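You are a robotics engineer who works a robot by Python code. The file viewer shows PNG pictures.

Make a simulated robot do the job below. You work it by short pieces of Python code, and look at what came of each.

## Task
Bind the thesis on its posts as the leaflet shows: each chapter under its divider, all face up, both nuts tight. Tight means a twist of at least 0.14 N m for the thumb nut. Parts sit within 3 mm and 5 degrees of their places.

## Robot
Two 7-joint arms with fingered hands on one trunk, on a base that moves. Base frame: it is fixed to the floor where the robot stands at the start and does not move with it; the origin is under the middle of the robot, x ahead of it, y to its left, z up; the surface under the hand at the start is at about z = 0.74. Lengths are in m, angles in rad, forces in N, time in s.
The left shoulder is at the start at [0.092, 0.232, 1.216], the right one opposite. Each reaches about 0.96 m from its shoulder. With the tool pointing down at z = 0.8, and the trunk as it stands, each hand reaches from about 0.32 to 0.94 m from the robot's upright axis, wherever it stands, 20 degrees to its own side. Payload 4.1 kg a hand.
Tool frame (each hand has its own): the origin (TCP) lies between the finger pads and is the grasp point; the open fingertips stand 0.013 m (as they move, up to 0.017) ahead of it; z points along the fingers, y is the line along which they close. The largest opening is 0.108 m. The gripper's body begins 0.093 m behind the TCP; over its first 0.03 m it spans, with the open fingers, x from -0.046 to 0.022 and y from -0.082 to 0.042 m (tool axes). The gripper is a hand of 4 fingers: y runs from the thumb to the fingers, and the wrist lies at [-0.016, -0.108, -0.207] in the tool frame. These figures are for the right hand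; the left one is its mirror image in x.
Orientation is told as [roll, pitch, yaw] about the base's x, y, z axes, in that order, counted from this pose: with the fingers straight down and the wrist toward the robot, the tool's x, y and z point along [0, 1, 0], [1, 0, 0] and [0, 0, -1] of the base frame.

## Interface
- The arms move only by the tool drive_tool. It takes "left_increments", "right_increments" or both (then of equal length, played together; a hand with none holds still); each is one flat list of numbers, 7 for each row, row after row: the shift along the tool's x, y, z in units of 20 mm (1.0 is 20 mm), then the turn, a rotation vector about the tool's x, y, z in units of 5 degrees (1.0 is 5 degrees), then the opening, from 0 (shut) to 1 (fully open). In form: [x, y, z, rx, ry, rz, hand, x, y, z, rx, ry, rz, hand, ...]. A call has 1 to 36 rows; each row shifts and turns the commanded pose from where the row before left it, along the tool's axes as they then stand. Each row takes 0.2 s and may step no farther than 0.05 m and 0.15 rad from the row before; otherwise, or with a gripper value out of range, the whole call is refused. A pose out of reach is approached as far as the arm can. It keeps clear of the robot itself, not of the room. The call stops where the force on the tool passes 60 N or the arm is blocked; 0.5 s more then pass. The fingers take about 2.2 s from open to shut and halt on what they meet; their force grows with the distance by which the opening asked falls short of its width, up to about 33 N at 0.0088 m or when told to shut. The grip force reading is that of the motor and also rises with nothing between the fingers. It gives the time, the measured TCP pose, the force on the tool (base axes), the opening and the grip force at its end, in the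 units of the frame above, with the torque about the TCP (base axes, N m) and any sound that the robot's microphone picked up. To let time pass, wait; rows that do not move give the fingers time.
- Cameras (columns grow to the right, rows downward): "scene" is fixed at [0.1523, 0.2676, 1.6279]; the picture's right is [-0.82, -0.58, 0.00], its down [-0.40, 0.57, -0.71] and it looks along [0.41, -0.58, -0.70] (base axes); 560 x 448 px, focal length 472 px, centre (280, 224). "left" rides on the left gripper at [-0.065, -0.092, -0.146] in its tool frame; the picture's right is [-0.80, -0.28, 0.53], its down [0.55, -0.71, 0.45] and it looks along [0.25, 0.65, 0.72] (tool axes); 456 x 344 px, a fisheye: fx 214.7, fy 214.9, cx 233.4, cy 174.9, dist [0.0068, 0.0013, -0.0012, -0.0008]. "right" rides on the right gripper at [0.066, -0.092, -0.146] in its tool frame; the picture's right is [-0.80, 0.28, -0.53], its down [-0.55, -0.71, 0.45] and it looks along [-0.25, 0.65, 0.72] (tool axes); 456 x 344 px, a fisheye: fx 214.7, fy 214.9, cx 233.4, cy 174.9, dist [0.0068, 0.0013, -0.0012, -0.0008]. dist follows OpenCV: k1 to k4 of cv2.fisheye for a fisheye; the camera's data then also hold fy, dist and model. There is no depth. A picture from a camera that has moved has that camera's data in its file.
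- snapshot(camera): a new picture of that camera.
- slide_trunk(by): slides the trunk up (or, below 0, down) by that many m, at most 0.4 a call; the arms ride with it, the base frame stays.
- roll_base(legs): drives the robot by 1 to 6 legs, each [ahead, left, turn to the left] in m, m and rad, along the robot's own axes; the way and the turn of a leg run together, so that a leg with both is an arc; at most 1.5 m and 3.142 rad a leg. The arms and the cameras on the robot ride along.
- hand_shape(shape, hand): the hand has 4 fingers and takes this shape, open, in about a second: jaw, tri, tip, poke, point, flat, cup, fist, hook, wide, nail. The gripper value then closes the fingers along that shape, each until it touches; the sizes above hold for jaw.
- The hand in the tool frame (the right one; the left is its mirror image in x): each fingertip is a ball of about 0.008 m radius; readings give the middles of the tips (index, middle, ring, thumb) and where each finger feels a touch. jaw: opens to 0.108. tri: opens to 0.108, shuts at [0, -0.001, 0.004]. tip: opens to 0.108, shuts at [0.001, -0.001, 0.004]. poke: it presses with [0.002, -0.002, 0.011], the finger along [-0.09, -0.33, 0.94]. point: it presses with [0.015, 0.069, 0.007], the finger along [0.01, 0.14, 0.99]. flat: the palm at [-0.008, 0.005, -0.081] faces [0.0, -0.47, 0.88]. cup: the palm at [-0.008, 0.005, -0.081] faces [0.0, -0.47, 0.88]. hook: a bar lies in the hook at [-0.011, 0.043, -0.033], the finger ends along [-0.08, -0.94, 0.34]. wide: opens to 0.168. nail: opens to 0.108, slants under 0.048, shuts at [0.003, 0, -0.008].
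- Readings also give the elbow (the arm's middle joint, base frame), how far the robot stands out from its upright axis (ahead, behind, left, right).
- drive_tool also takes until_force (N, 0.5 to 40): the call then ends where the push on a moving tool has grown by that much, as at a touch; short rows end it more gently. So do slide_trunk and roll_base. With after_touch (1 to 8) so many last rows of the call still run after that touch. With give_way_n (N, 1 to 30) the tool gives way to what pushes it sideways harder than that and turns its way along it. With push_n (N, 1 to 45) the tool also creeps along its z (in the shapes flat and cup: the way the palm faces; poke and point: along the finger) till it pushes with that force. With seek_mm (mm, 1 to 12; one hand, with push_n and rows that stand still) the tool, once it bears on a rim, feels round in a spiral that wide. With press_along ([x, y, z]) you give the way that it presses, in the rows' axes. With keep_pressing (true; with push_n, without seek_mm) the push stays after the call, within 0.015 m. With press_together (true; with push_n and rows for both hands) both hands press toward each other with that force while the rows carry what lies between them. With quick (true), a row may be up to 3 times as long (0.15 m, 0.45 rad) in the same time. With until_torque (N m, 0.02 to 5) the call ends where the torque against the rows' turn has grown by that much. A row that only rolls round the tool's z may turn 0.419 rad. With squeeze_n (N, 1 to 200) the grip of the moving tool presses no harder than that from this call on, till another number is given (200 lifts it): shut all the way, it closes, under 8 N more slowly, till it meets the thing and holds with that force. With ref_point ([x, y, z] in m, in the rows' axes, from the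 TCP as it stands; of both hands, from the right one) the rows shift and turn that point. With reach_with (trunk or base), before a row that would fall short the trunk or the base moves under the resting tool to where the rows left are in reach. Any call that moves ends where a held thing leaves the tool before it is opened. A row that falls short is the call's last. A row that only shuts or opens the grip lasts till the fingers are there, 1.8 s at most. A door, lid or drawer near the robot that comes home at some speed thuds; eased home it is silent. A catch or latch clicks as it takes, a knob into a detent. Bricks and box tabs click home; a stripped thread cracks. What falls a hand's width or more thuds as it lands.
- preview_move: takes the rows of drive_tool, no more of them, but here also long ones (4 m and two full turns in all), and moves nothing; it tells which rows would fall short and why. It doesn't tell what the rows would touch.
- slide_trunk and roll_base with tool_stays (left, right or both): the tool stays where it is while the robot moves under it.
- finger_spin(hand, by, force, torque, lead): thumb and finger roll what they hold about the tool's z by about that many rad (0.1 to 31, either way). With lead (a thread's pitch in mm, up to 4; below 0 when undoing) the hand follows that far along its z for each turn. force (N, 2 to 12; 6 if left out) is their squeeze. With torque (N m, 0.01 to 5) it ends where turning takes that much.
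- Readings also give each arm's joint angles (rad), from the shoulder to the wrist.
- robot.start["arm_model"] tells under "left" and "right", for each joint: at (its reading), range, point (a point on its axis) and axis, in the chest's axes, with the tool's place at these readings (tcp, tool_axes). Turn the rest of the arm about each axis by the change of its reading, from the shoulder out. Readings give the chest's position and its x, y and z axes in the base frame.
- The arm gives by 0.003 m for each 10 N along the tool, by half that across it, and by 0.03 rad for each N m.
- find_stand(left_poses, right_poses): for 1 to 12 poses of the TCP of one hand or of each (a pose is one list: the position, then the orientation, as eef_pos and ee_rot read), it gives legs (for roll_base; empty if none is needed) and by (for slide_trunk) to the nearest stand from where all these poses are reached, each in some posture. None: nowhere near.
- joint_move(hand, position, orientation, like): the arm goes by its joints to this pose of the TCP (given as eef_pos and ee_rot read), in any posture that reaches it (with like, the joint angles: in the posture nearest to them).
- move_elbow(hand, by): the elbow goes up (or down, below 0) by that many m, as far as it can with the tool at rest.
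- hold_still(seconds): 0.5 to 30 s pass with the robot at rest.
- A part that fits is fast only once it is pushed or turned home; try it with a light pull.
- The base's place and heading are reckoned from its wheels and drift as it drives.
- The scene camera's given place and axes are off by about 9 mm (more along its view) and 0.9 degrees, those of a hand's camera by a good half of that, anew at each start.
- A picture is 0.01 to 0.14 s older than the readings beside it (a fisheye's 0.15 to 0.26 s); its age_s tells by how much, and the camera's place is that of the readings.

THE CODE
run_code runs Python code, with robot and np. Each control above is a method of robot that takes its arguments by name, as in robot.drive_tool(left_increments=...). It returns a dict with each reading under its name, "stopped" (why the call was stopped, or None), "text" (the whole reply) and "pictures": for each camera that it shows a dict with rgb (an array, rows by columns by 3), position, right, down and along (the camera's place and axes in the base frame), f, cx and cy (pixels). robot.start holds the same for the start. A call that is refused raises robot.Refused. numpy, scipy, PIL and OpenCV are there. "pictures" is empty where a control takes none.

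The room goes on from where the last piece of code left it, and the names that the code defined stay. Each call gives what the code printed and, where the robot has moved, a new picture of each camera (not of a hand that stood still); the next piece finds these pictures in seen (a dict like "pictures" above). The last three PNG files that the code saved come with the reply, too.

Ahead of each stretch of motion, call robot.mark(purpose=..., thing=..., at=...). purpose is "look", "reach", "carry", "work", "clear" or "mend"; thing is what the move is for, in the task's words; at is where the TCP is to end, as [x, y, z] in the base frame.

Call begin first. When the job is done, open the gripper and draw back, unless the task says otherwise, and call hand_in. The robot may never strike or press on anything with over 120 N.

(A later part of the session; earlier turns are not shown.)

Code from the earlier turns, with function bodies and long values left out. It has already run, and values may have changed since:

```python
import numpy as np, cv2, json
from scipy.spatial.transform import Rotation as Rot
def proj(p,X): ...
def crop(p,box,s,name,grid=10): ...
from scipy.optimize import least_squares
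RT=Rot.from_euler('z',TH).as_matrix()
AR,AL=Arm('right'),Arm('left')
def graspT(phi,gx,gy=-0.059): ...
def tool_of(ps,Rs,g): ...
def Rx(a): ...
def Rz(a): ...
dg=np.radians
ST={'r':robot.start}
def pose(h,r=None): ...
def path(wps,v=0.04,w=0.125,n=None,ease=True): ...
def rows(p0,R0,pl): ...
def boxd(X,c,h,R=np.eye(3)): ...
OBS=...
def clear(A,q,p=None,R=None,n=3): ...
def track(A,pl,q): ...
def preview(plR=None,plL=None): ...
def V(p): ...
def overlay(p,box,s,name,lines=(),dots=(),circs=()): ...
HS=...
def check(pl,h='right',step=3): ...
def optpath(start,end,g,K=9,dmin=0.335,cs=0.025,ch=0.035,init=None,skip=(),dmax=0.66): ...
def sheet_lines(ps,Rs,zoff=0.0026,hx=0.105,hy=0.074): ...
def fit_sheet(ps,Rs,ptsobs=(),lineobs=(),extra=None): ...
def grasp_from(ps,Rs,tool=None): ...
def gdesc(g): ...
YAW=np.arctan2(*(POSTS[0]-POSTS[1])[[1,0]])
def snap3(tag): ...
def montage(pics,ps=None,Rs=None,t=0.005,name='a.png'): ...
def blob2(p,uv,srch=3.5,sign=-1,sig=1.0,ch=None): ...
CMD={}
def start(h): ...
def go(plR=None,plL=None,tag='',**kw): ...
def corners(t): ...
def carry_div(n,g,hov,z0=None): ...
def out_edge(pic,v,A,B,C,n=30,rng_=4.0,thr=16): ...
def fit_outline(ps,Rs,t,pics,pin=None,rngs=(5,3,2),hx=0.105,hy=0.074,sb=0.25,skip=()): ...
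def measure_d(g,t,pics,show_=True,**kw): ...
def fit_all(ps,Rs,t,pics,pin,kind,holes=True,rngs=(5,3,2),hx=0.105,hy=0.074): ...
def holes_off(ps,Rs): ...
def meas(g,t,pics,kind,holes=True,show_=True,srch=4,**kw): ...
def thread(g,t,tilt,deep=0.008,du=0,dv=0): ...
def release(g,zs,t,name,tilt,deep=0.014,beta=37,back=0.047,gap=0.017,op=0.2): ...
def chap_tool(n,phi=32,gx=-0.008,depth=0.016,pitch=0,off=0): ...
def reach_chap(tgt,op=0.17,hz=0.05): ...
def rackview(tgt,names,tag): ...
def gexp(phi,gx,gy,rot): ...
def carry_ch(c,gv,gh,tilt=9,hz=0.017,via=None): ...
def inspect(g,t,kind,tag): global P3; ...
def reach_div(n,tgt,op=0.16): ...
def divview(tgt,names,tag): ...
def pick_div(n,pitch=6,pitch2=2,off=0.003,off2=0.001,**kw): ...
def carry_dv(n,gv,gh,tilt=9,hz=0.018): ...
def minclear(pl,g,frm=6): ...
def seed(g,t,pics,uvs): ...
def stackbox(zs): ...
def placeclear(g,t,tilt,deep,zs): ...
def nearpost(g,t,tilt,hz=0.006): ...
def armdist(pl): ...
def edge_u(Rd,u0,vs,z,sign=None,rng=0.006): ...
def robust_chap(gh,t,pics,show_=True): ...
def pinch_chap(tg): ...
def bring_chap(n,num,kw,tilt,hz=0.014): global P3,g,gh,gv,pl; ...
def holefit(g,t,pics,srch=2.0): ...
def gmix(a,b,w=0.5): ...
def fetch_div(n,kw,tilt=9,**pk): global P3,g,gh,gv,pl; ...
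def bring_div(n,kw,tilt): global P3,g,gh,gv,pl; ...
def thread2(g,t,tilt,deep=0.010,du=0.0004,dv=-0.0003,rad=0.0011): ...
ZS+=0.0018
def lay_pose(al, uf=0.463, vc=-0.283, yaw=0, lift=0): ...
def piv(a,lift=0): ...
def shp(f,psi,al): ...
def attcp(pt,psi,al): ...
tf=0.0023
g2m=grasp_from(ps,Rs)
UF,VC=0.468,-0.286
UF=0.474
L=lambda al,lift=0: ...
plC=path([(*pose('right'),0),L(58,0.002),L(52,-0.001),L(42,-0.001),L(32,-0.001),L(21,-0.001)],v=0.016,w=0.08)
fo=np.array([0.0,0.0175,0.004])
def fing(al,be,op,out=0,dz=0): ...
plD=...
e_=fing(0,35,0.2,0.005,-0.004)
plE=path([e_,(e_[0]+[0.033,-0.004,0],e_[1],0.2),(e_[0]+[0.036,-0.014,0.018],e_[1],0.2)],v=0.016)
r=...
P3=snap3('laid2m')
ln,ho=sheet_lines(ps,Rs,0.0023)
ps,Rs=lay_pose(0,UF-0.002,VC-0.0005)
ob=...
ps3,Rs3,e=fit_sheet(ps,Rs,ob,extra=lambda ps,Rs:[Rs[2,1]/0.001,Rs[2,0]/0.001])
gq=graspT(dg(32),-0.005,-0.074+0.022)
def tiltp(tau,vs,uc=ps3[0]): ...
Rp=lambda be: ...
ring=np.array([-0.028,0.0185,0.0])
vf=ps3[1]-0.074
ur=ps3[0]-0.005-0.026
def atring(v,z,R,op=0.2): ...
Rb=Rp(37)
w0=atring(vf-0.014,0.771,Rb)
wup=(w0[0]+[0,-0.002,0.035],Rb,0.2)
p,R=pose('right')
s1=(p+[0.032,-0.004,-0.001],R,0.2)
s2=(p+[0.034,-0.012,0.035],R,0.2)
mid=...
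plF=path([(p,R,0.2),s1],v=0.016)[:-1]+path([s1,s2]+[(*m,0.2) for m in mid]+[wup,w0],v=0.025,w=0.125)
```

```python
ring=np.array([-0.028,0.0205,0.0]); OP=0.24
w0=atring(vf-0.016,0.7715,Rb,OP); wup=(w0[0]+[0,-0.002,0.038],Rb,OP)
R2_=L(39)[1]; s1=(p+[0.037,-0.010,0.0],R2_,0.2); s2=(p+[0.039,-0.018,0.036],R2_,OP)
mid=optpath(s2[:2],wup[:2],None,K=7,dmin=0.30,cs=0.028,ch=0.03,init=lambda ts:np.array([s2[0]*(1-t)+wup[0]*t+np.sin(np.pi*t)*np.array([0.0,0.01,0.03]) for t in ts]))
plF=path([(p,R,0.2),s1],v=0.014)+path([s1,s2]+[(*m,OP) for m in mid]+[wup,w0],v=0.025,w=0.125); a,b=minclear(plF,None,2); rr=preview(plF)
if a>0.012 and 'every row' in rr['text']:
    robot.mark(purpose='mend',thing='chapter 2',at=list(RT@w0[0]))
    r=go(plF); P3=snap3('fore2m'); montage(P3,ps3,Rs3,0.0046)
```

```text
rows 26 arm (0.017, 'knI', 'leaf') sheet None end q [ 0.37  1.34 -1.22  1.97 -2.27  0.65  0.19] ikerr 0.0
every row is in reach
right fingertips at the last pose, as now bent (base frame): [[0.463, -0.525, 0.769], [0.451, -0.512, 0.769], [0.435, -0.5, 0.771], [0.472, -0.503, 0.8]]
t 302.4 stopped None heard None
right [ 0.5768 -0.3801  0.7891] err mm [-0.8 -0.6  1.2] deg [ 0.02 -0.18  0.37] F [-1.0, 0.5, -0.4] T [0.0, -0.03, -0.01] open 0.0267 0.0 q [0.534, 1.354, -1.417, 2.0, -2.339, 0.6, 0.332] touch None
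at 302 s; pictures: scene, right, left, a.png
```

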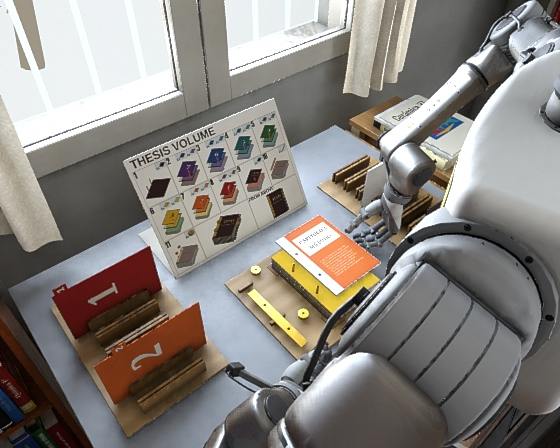

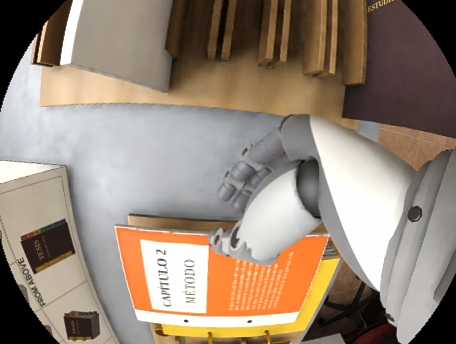

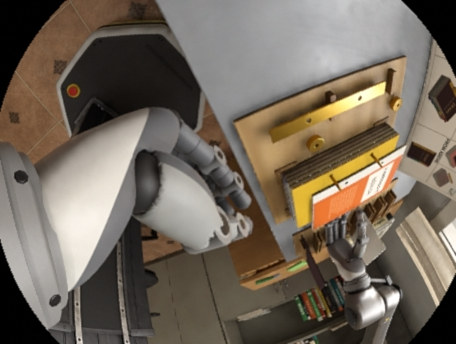

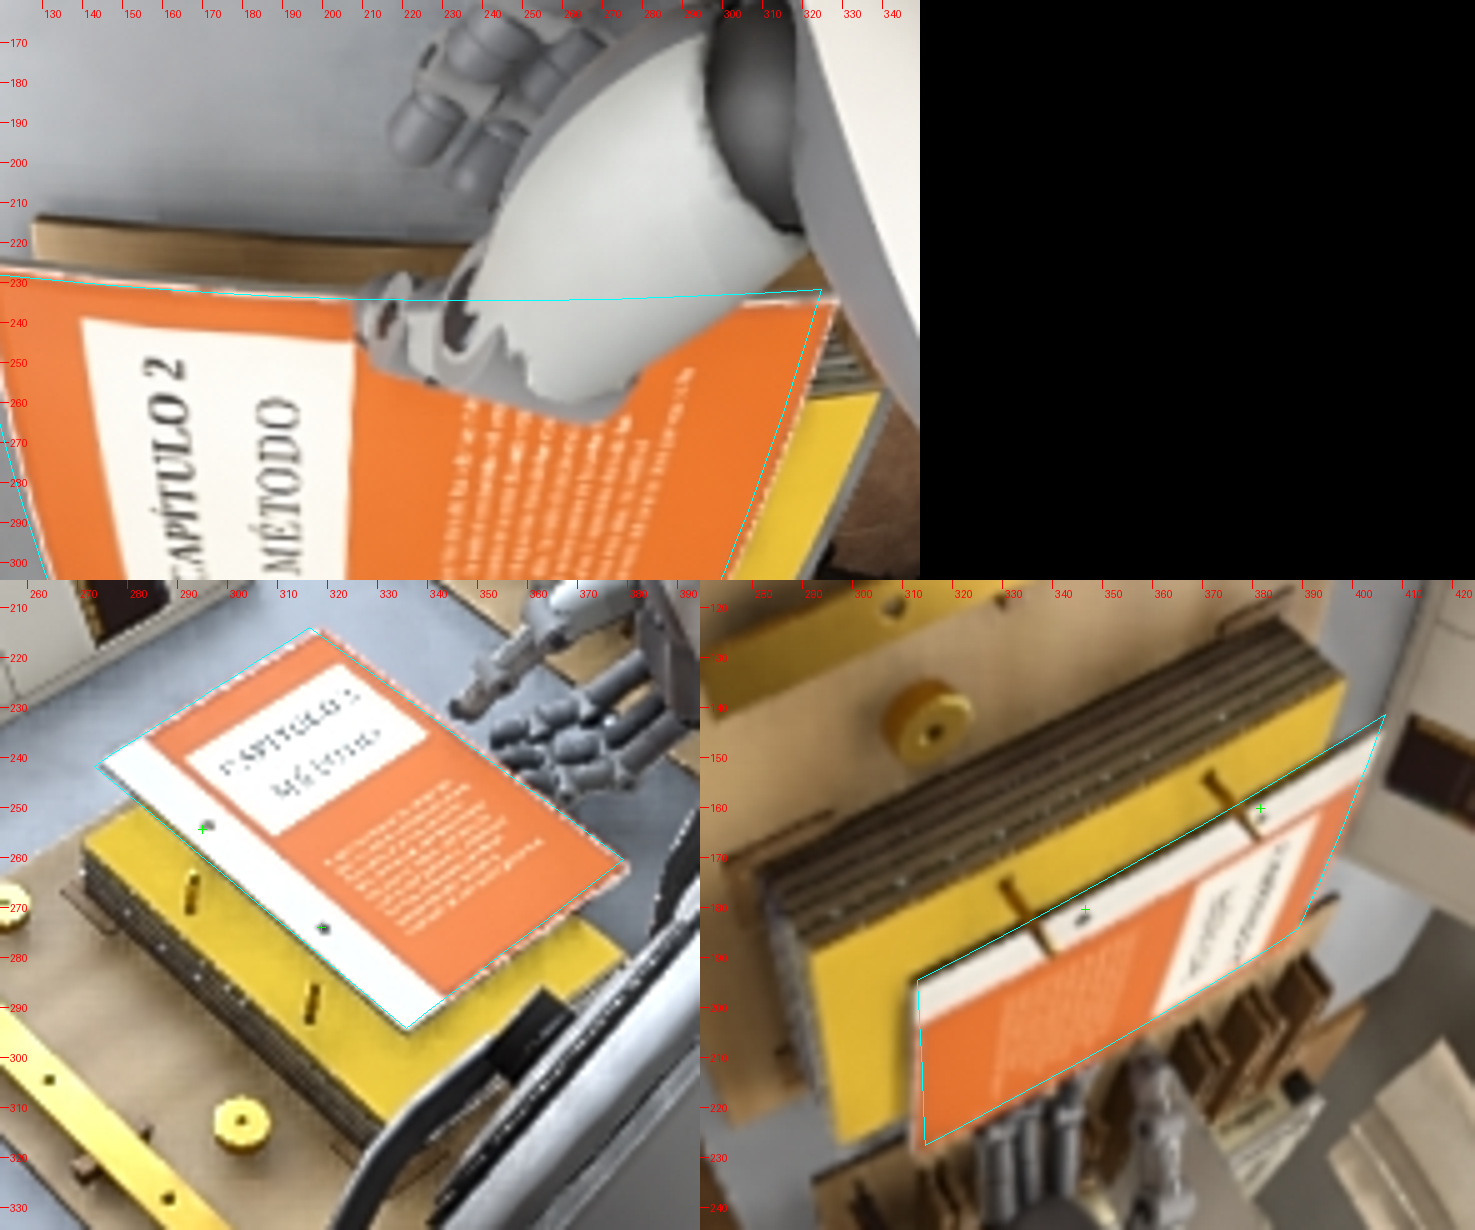

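```python
vf=-0.3605; ur=0.577-0.005-0.026
fin=(*tool_of(*tiltp(21,-0.1895,0.577),gq),OP)
W=[(*start('right'),OP),atring(vf+0.014,0.771,Rb,OP)]
W2=[W[1],atring(vf+0.016,0.796,Rp(34),OP),atring(vf+0.034,0.810,Rp(28),OP),fin]
plG=path(W,v=0.014)+path(W2,v=0.011,w=0.06)
for x in plG: print(x[0],(x[0]+x[1]@ring).round(4),min((round(float(boxd(c,*OBS['stack'])-r_),4),k) for k,(c,r_) in {k:(x[0]+x[1]@np.array(c),r_) for k,(c,r_) in HS.items()}.items()))
rr=preview(plG)
if 'every row' in rr['text']:
    r=go(plG); P3=snap3('scoop2m'); montage(P3,*tiltp(17,-0.1895,0.577),0.0046)
```

```text
[ 0.577  -0.375   0.7883] [ 0.5468 -0.3707  0.7719] (0.0693, 'pipR')
[ 0.5767 -0.3654  0.7879] [ 0.5465 -0.361   0.7715] (0.0596, 'pipR')
[ 0.5764 -0.3558  0.7876] [ 0.5462 -0.3513  0.7712] (0.0499, 'pipR')
[ 0.5763 -0.3509  0.7874] [ 0.546  -0.3465  0.771 ] (0.0451, 'pipR')
[ 0.5762 -0.3509  0.7916] [ 0.546  -0.3464  0.7751] (0.045, 'pipR')
[ 0.5761 -0.3507  0.8   ] [ 0.546  -0.346   0.7834] (0.045, 'pipR')
[ 0.5759 -0.35    0.8105] [ 0.546  -0.3449  0.7936] (0.0459, 'pipR')
[ 0.5755 -0.346   0.8199] [ 0.546  -0.3403  0.8026] (0.0443, 'pipR')
[ 0.5751 -0.3377  0.8263] [ 0.546  -0.3313  0.8085] (0.0386, 'pipR')
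[ 0.5744 -0.3283  0.829 ] [ 0.546  -0.3213  0.8103] (0.0306, 'pipR')
[ 0.5737 -0.3208  0.83  ] [ 0.5463 -0.3135  0.8101] (0.0236, 'pipR')
[ 0.5731 -0.3149  0.8307] [ 0.5467 -0.3076  0.8093] (0.0182, 'pipR')
[ 0.5725 -0.3103  0.831 ] [ 0.5473 -0.3032  0.8082] (0.0139, 'pipR')
[ 0.572  -0.3075  0.8311] [ 0.5478 -0.3007  0.8072] (0.0111, 'pipR')
[ 0.5718 -0.3063  0.8311] [ 0.548  -0.2997  0.8066] (0.01, 'pipR')
every row is in reach
right fingertips at the last pose, as now bent (base frame): [[0.484, -0.451, 0.81], [0.472, -0.439, 0.807], [0.456, -0.428, 0.805], [0.481, -0.43, 0.848]]
t 305.9 stopped None heard None
right [ 0.5708 -0.3121  0.8304] err mm [-1.  -5.9 -0.7] deg [-0.93  0.29  0.1 ] F [-1.6, -10.5, -0.1] T [-0.27, 0.11, 0.3] open 0.0273 0.1 q [0.119, 1.246, -0.958, 2.199, -2.854, 0.67, 0.461] touch [None, None, [-0.0288, 0.0182, 0.0042], None]
at 306 s; pictures: scene, right, left, a.png
```

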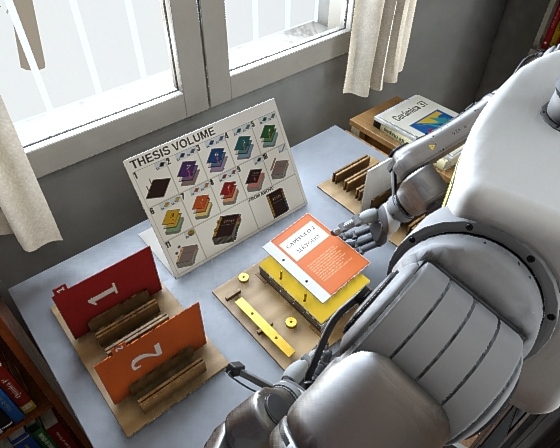

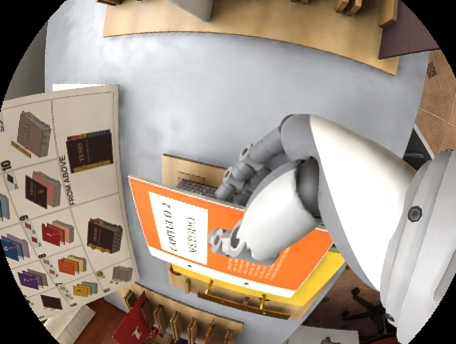

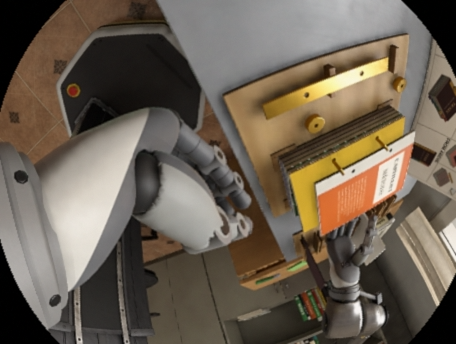

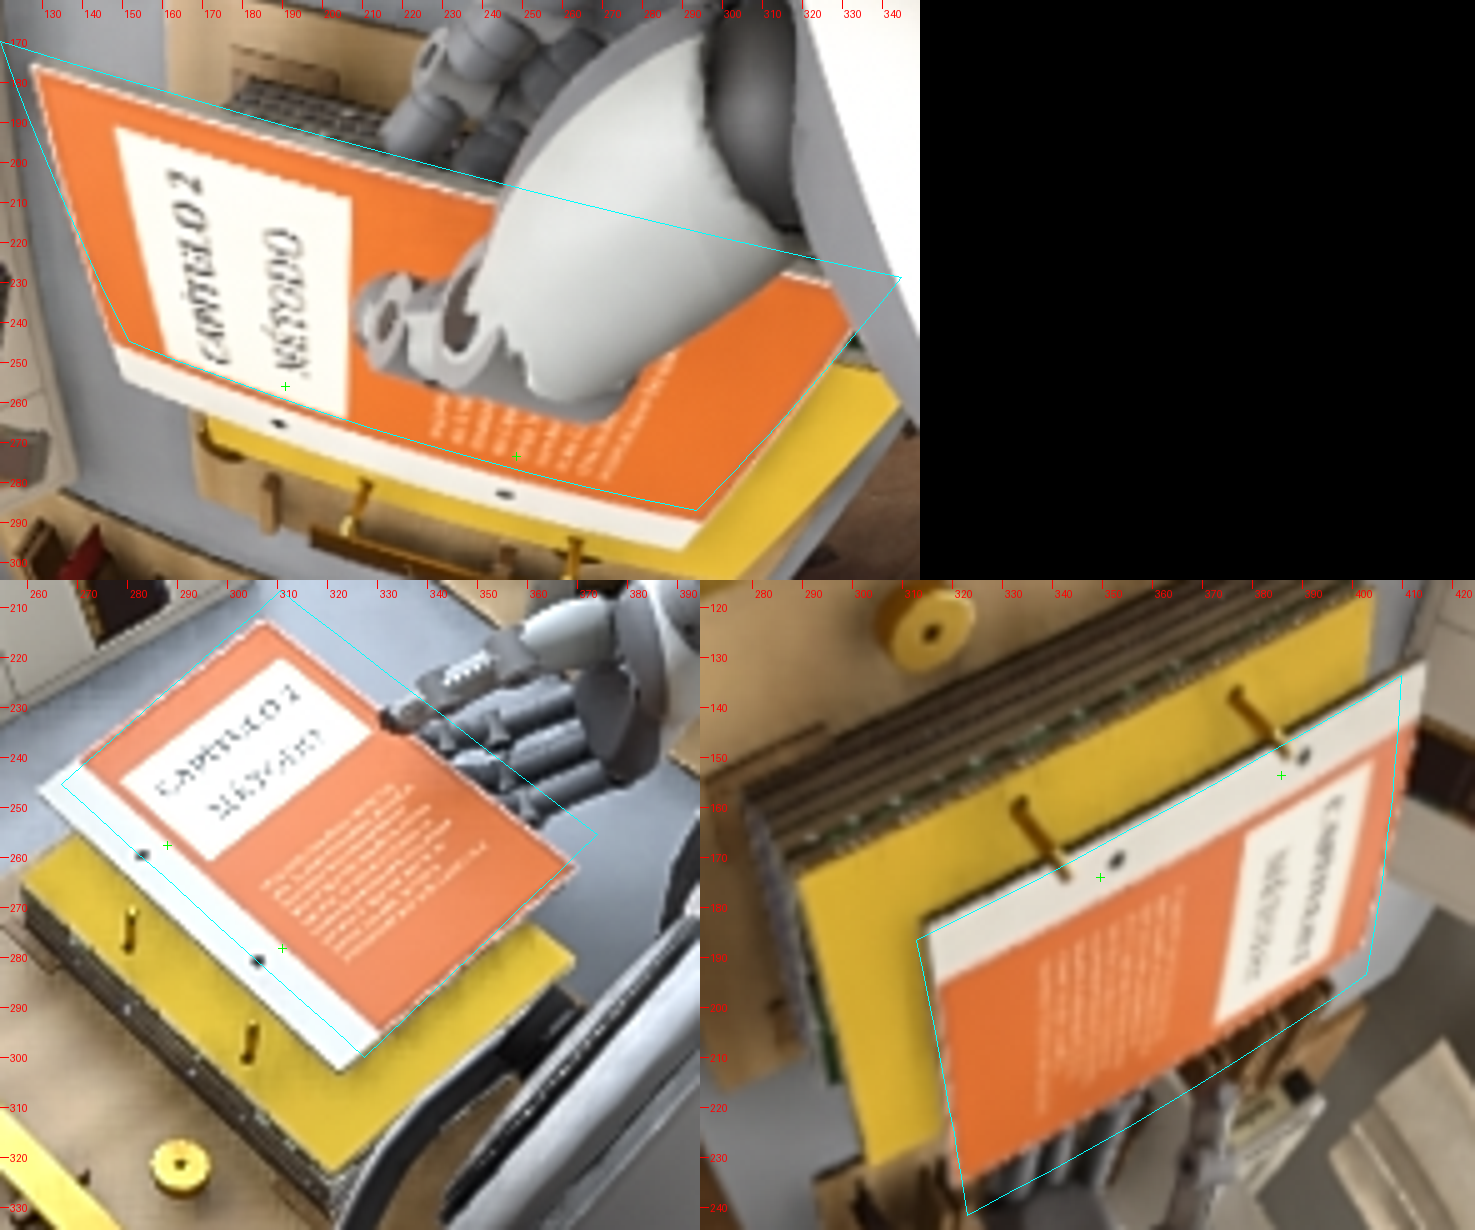

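```python
P3=snap3('push2m')
crop(P3[1],(200,190,410,370),5.5,'a.png'); crop(P3[2],(215,25,435,290),4.5,'b.png'); crop(P3[0],(110,100,370,344),4.5,'c.png')
print(ST['r']['right_fingertips'],[ (pose('right')[0]+pose('right')[1]@np.array(t)).round(4) for t in ST['r']['right_fingertips']])
```

```text
[[0.009, 0.0211, 0.004], [-0.009, 0.0209, 0.0043], [-0.0277, 0.0196, -0.0007], [-0.0009, -0.0208, 0.0031]] [array([ 0.5804, -0.3213,  0.8113]), array([ 0.5653, -0.3121,  0.8079]), array([ 0.5468, -0.3064,  0.8071]), array([ 0.5717, -0.3015,  0.8485])]
at 306 s; pictures: a.png, b.png, c.png
```

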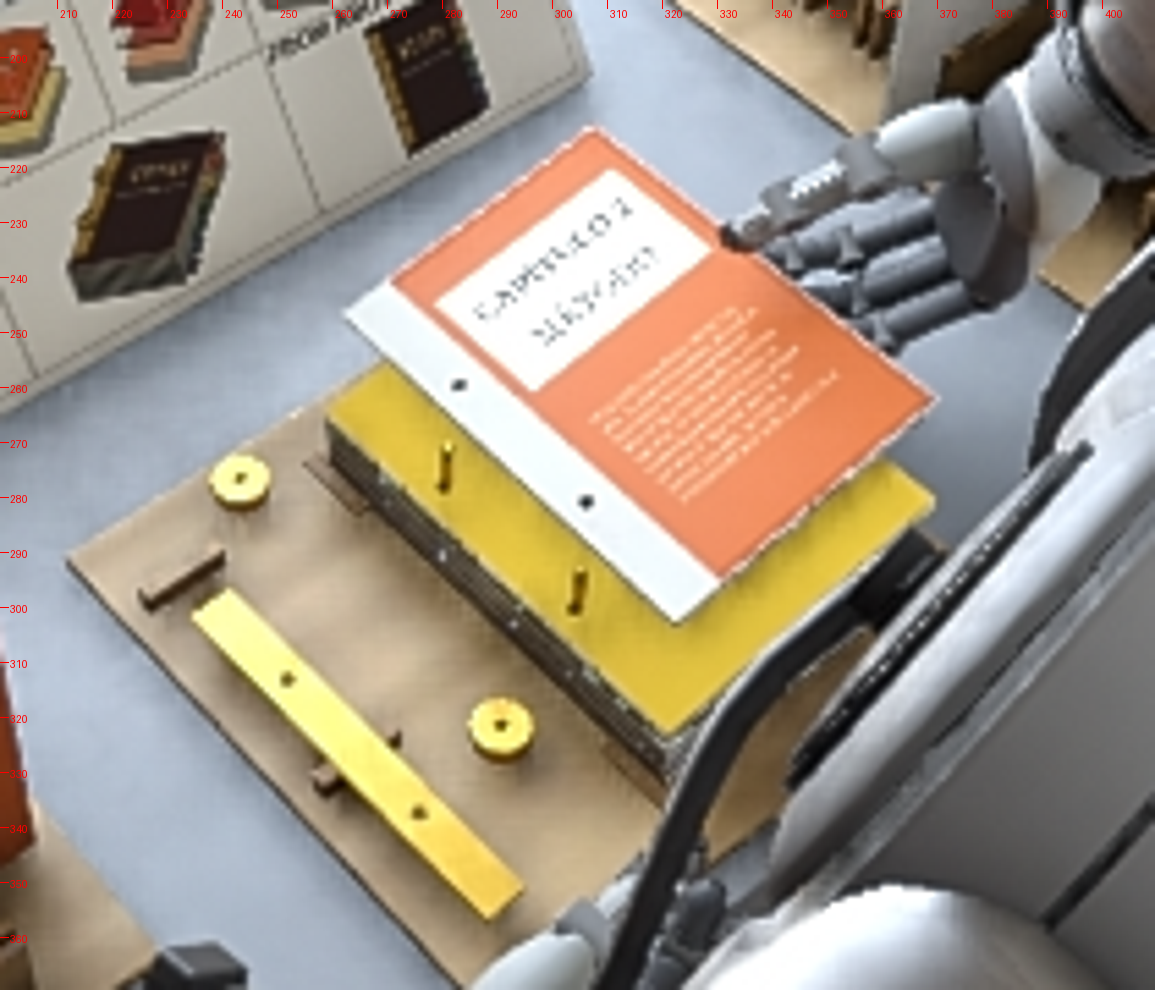

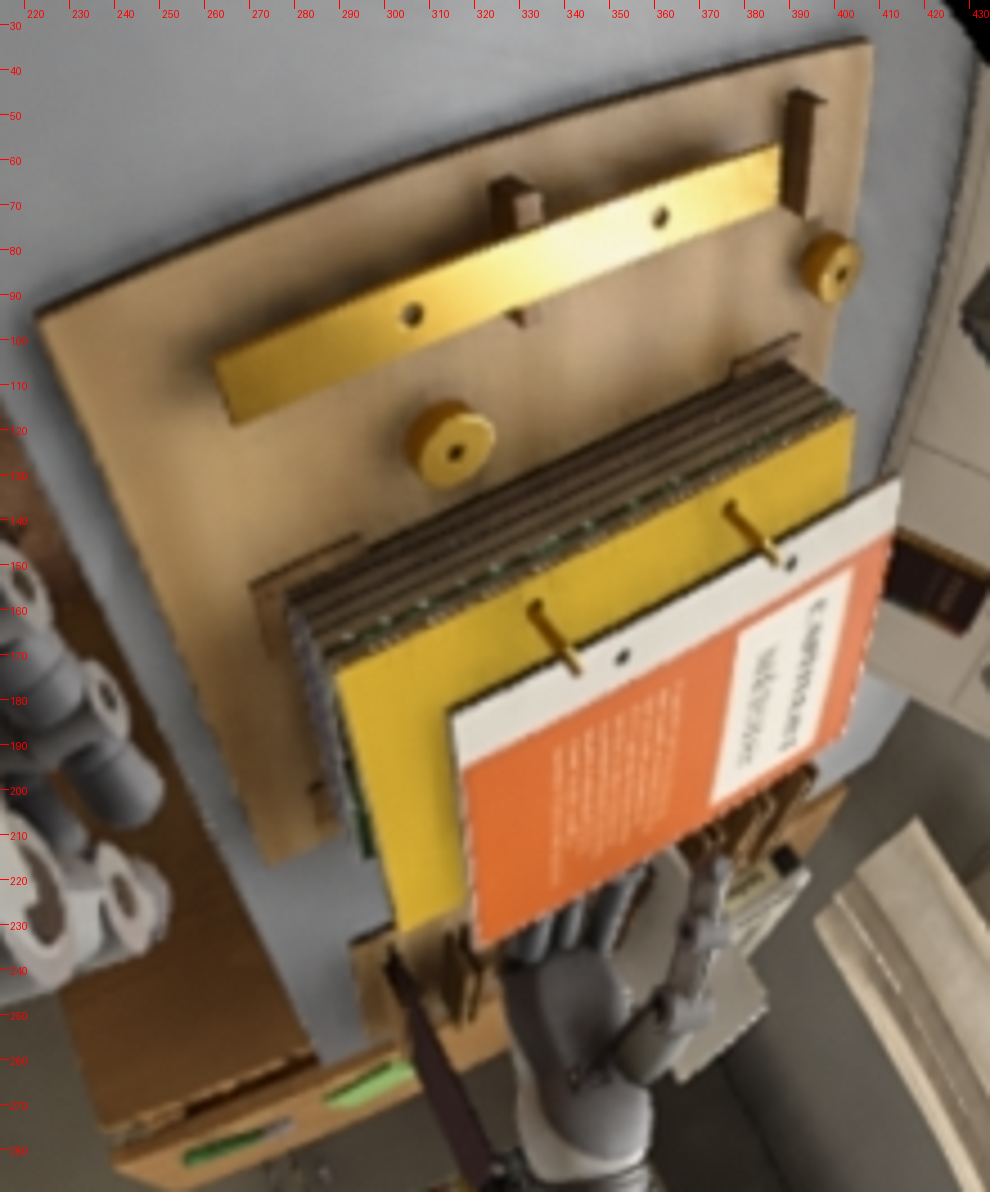

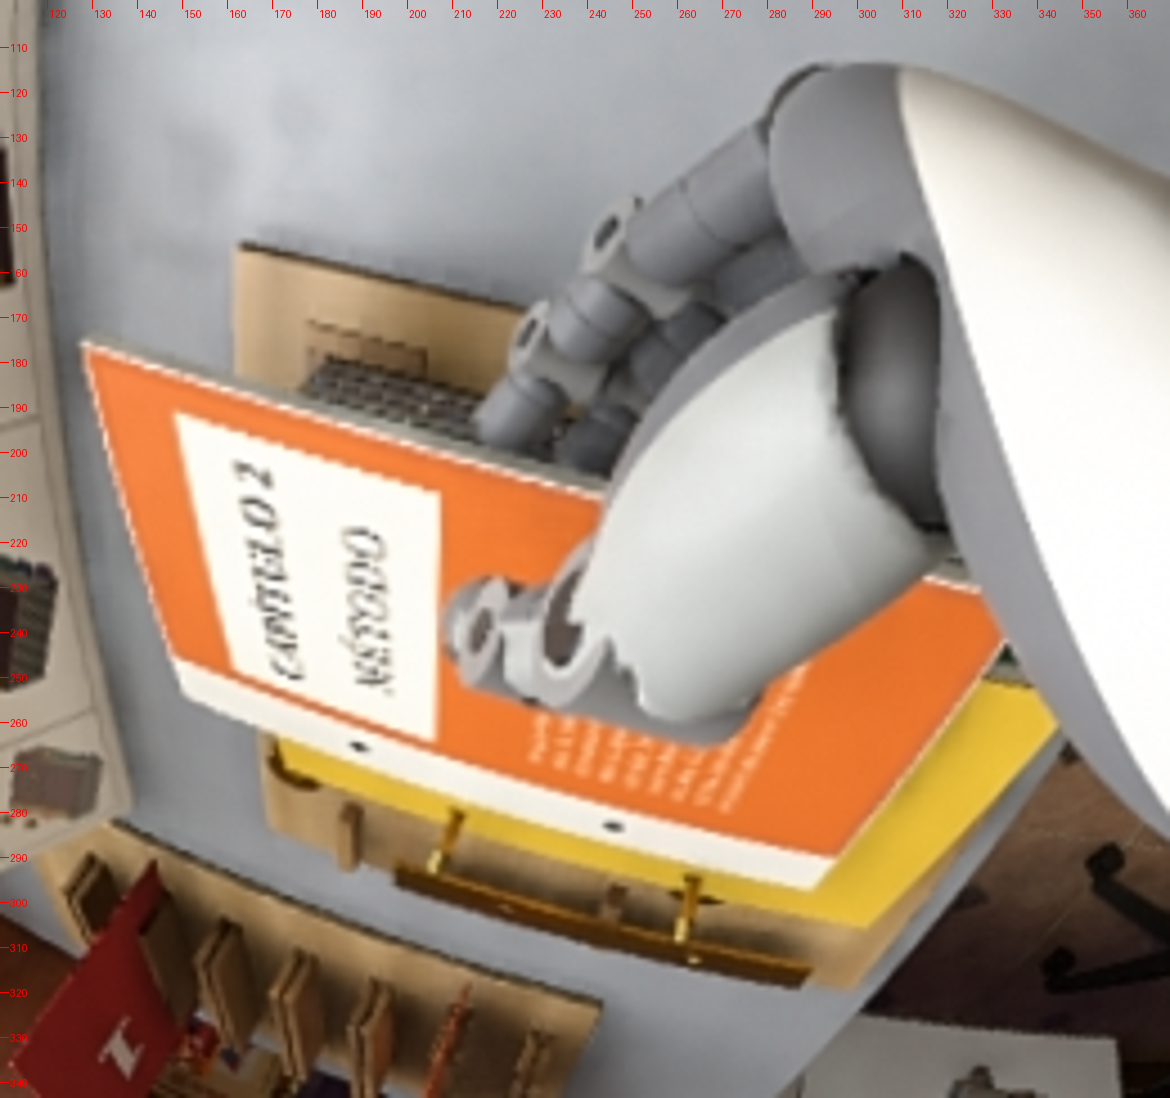

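```python
Vs=[V(x) for x in P3]
def tri3(uvs):
    def f(X): return np.concatenate([proj(v,X)-np.array(uv) for v,uv in zip(Vs,uvs) if uv is not None])
    s=least_squares(f,np.array([0.55,-0.2,0.78])); return s.x,np.round(s.fun,1)
print(tri3([(206.5,292),(280.9,270.5),(387.3,149.3)])); print(tri3([(260.5,308),(305,293),(342.8,173.6)]))
print('nuts',tri3([None,(243.2,276.4),(401.5,85.3)]),tri3([None,(290.6,321.2),(315.8,125)]))
print('bar holes',tri3([None,(251.8,313),(361.3,72.6)]),tri3([None,(275.7,337.2),(306.3,94.5)]))
print('div3 near fore corner',tri3([None,(369.3,280.3),(303,231.5)]))
ob=[(v,X,blob2(pic,np.array(uv),srch=2)[0]) for pic,v,uvs in zip(P3,Vs,[[(189.2,265.3),(245.7,283)],[(283,259.5),(306.1,280.7)],[(390,149.7),(352.8,170.6)]]) for X,uv in zip((np.array([0.04,0.062,tf]),np.array([-0.04,0.062,tf])),uvs)]
ob+=[(Vs[1],np.array([0.105,-0.074,tf]),np.array([307.2,212.3])),(Vs[1],np.array([-0.105,-0.074,tf]),np.array([370,262])),(Vs[0],np.array([0.105,-0.074,tf]),np.array([127.5,176.3])),(Vs[2],np.array([-0.105,-0.074,tf]),np.array([320.5,235.5]))]
ps4,Rs4,e=fit_sheet(*tiltp(13,-0.178,0.577),ob); print(ps4,Rs4.T,np.round(e,1),gdesc(grasp_from(ps4,Rs4)))
print([(Rs4.T@(pose('right')[0]+pose('right')[1]@np.array(t)-ps4)).round(4) for t in ST['r']['right_fingertips']])
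```

```text
(array([ 0.5865, -0.1525,  0.8101]), array([-0.7,  0.4,  0.2, -0.1, -0.8, -0.1]))
(array([ 0.5062, -0.1519,  0.8104]), array([ 0.3,  0.1,  0.1, -0.3,  0.1, -0.3]))
nuts (array([ 0.6613, -0.0995,  0.7598]), array([-0.1,  0. , -0. ,  0. ])) (array([ 0.4968, -0.1037,  0.7594]), array([-0., -0., -0.,  0.]))
bar holes (array([ 0.5664, -0.0507,  0.7623]), array([-0.3, -0. , -0.1,  0.1])) (array([ 0.4874, -0.0531,  0.7605]), array([-0.3, -0.3, -0.2,  0.1]))
div3 near fore corner (array([ 0.4403, -0.2835,  0.8098]), array([-0., -0., -0.,  0.]))
[ 0.5762 -0.2454  0.8057] [[ 0.9999 -0.01    0.0005]
 [ 0.0099  0.9839 -0.1787]
 [ 0.0013  0.1787  0.9839]] [ 0.2  0.5 -0.2  0.3  0.  -0.1 -0.1 -0.4 -0.5 -0.3 -0.3 -0.3  0.3 -0.4 -0.1 -0.5 -0.1 -0.3 -0.2 -0.2] tcp in sheet mm [ -4.8 -70.1  12.3] phi 31.9 tool-vs-sheet rot(xyz tool) [-10.   -0.5  -6. ]
[array([ 0.005 , -0.0756, -0.0081]), array([-0.0102, -0.0661, -0.0098]), array([-0.0288, -0.0605, -0.0096]), array([-0.0039, -0.0629,  0.0321])]
at 306 s; pictures: none, as the robot has not moved
```

```python
rr=robot.preview_move(right_increments=[0,0,0,0,0,0,0.24]); print(rr['text']); print({k:v for k,v in rr.items() if k not in('pictures','text')})
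p,R=pose('right'); print('measured',[(RT@(p+R@np.array(t))).round(4) for t in ST['r']['right_fingertips']])
pc,Rc=CMD['right']; print('commanded',[(RT@(pc+Rc@np.array(t))).round(4) for t in ST['r']['right_fingertips']])
```

```text
every row is in reach
right fingertips at the last pose, as now bent (base frame): [[0.483, -0.451, 0.811], [0.471, -0.439, 0.808], [0.454, -0.428, 0.806], [0.48, -0.43, 0.849]]
{'stopped': None, 'every row is in reach': '', 'right fingertips at the last pose, as now bent (base frame)': [[0.483, -0.451, 0.811], [0.471, -0.439, 0.808], [0.454, -0.428, 0.806], [0.48, -0.43, 0.849]]}
measured [array([ 0.4808, -0.4571,  0.8113]), array([ 0.4685, -0.4444,  0.8079]), array([ 0.452 , -0.4342,  0.8071]), array([ 0.4774, -0.4357,  0.8485])]
commanded [array([ 0.4834, -0.4514,  0.8119]), array([ 0.4712, -0.4387,  0.8086]), array([ 0.4547, -0.4284,  0.8078]), array([ 0.4797, -0.4306,  0.8494])]
at 306 s; pictures: scene
```

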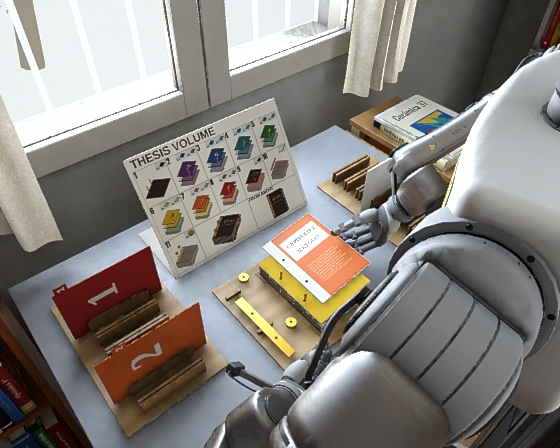

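```python
def cmdpose(h='right'):
    rr=robot.preview_move(**{h+'_increments':[0,0,0,0,0,0,0.2]}); k=[x for x in rr if 'fingertips' in x][0]
    F=np.array(rr[k])@RT; T=np.array(ST['r'][h+'_fingertips']); R=CMD[h][1] if h in CMD else pose(h)[1]
    return (F-T@R.T).mean(0),R
def goabs(pl,h='right',**kw):
    st=cmdpose(h); r=robot.drive_tool(**{h+'_increments':rows(*st,pl)},**kw); ST['r']=r
    print('t',r['time_s'],'stopped',r['stopped'],'heard',r.get('heard'))
    if r['stopped']: CMD.pop(h,None)
    else: CMD[h]=pl[-1][:2]
    p,R=pose(h); print(h,p,'err mm',np.round((p-pl[-1][0])*1e3,1),'deg',np.round(np.degrees(Rot.from_matrix(R@pl[-1][1].T).as_rotvec()),2),'F',r[h+'_wrist_force'],'T',r[h+'_torque'],'open',r[h+'_opening'],r[h+'_grasp_force'],'q',r[h+'_joint angles'],'touch',r.get(h+'_touch'))
    return r
pc,Rc=cmdpose(); print(pc,CMD['right'][0])
r=goabs([(pc+[0,-0.004,0],Rc,OP),(pc+[0,-0.008,0],Rc,OP),(pc+[0,-0.009,0],Rc,OP)])
P3=snap3('ease2m'); crop(P3[1],(200,190,410,370),5.5,'a.png'); crop(P3[2],(215,25,435,290),4.5,'b.png')
```

```text
[ 0.5715 -0.3061  0.8302] [ 0.5718 -0.3063  0.8311]
t 307.0 stopped None heard None
right [ 0.5714 -0.314   0.8311] err mm [-0.1  1.1  0.9] deg [-0.07  0.05  0.2 ] F [-0.2, 0.3, -1.9] T [-0.02, -0.01, -0.02] open 0.0268 0.0 q [0.037, 1.234, -0.864, 2.178, -2.808, 0.632, 0.377] touch [None, None, [-0.0277, 0.0196, 0.0094], None]
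at 307 s; pictures: scene, right, left, a.png, b.png
```

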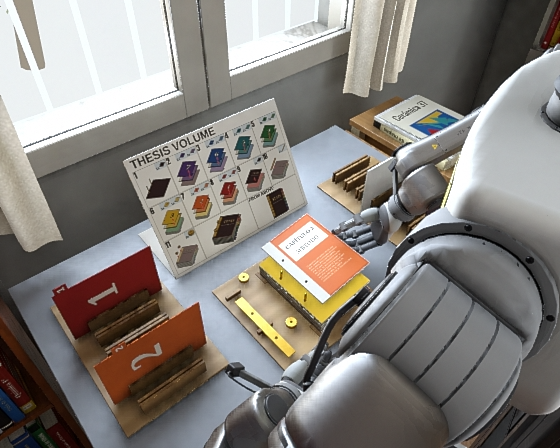

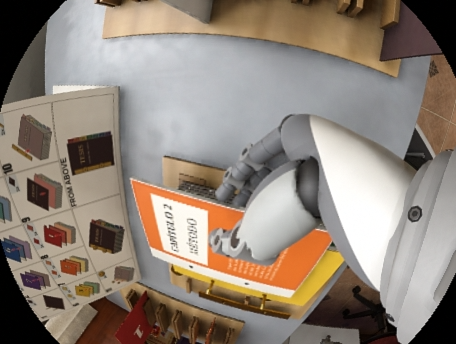

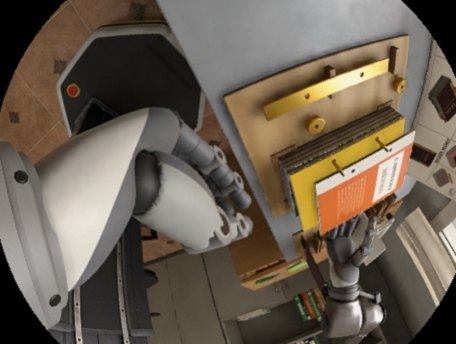

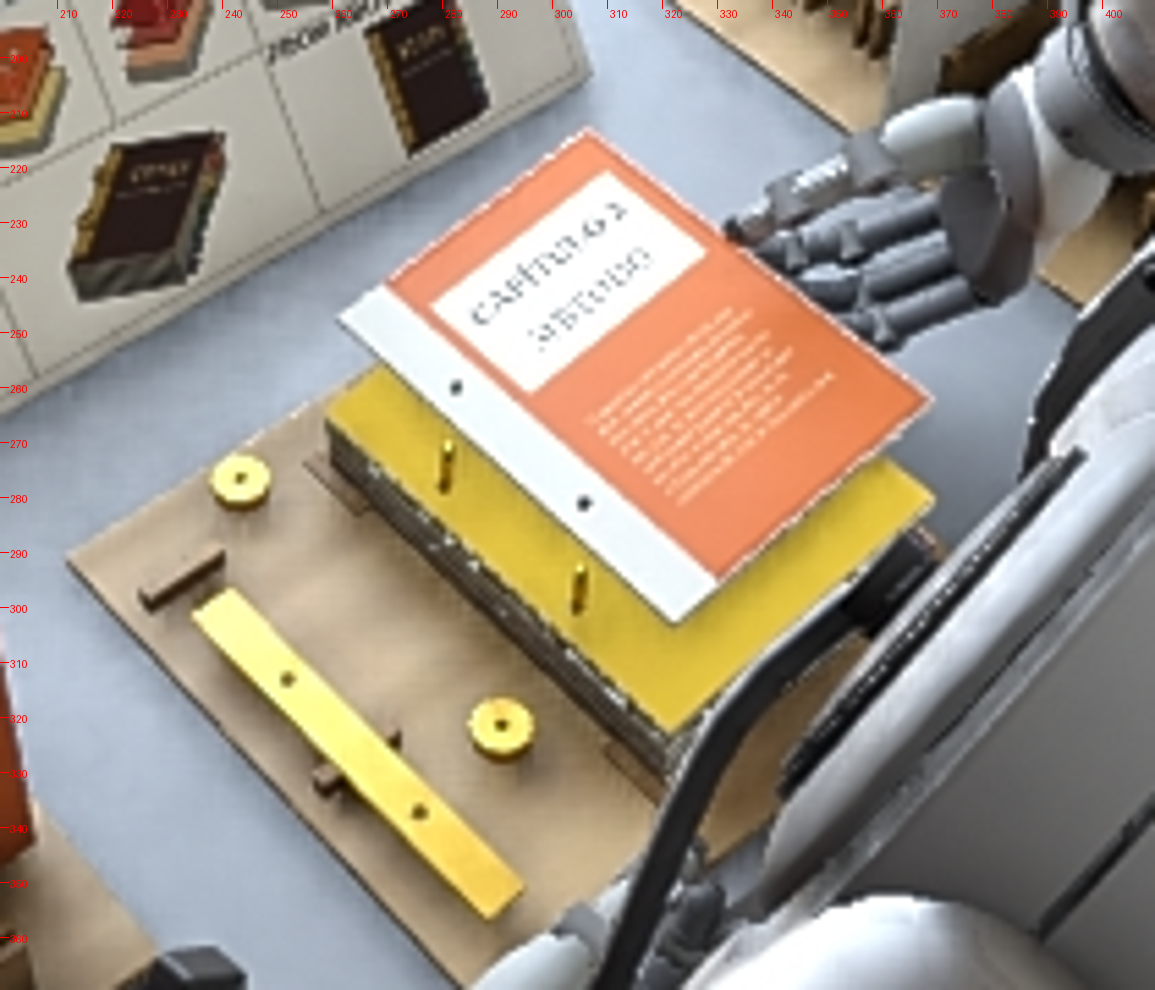

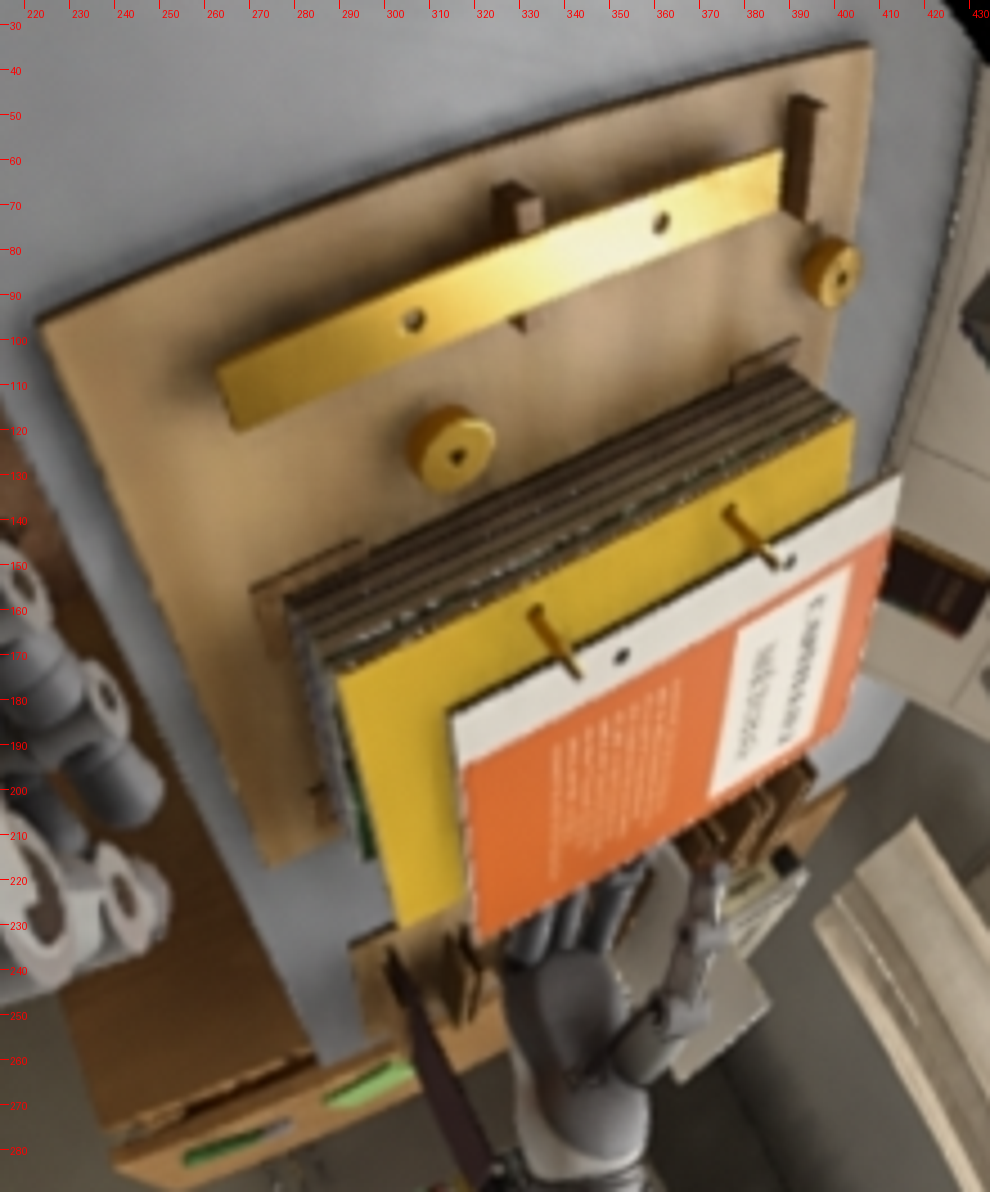

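```python
pc,Rc=cmdpose(); mf=np.array([-0.009,0.021,0.004]); c=pc+Rc@mf
pl=[(c-Rz(dg(a))@Rc@mf,Rz(dg(a))@Rc,OP) for a in (3,7,11,14,15)]
q,e=track(AR,pl,ST['r']['right_joint angles'])[-1]; print([x for x in clear(AR,q,*pl[-1][:2],n=12) if x[2] not in('ch2','stack')][:3])
rr=preview(pl)
r=goabs(pl)
P3=snap3('ease2n'); crop(P3[1],(200,190,410,370),5.5,'a.png'); crop(P3[2],(215,25,435,290),4.5,'b.png')
```

```text
[(0.039, 'pipR', 'board'), (0.04, 'pipM', 'board'), (0.044, 'ring', 'cover')]
every row is in reach
right fingertips at the last pose, as now bent (base frame): [[0.485, -0.457, 0.81], [0.469, -0.449, 0.807], [0.452, -0.442, 0.804], [0.475, -0.439, 0.848]]
t 309.1 stopped None heard None
right [ 0.5719 -0.3139  0.8294] err mm [ 0.3 -0.2 -0.8] deg [ 0.08  0.07 -0.19] F [0.0, -0.3, -0.9] T [0.01, 0.02, 0.0] open 0.0267 0.1 q [0.22, 1.323, -1.073, 2.047, -2.512, 0.37, 0.005] touch [None, [-0.0091, 0.0148, 0.004], None, None]
at 309 s; pictures: scene, right, a.png, b.png
```

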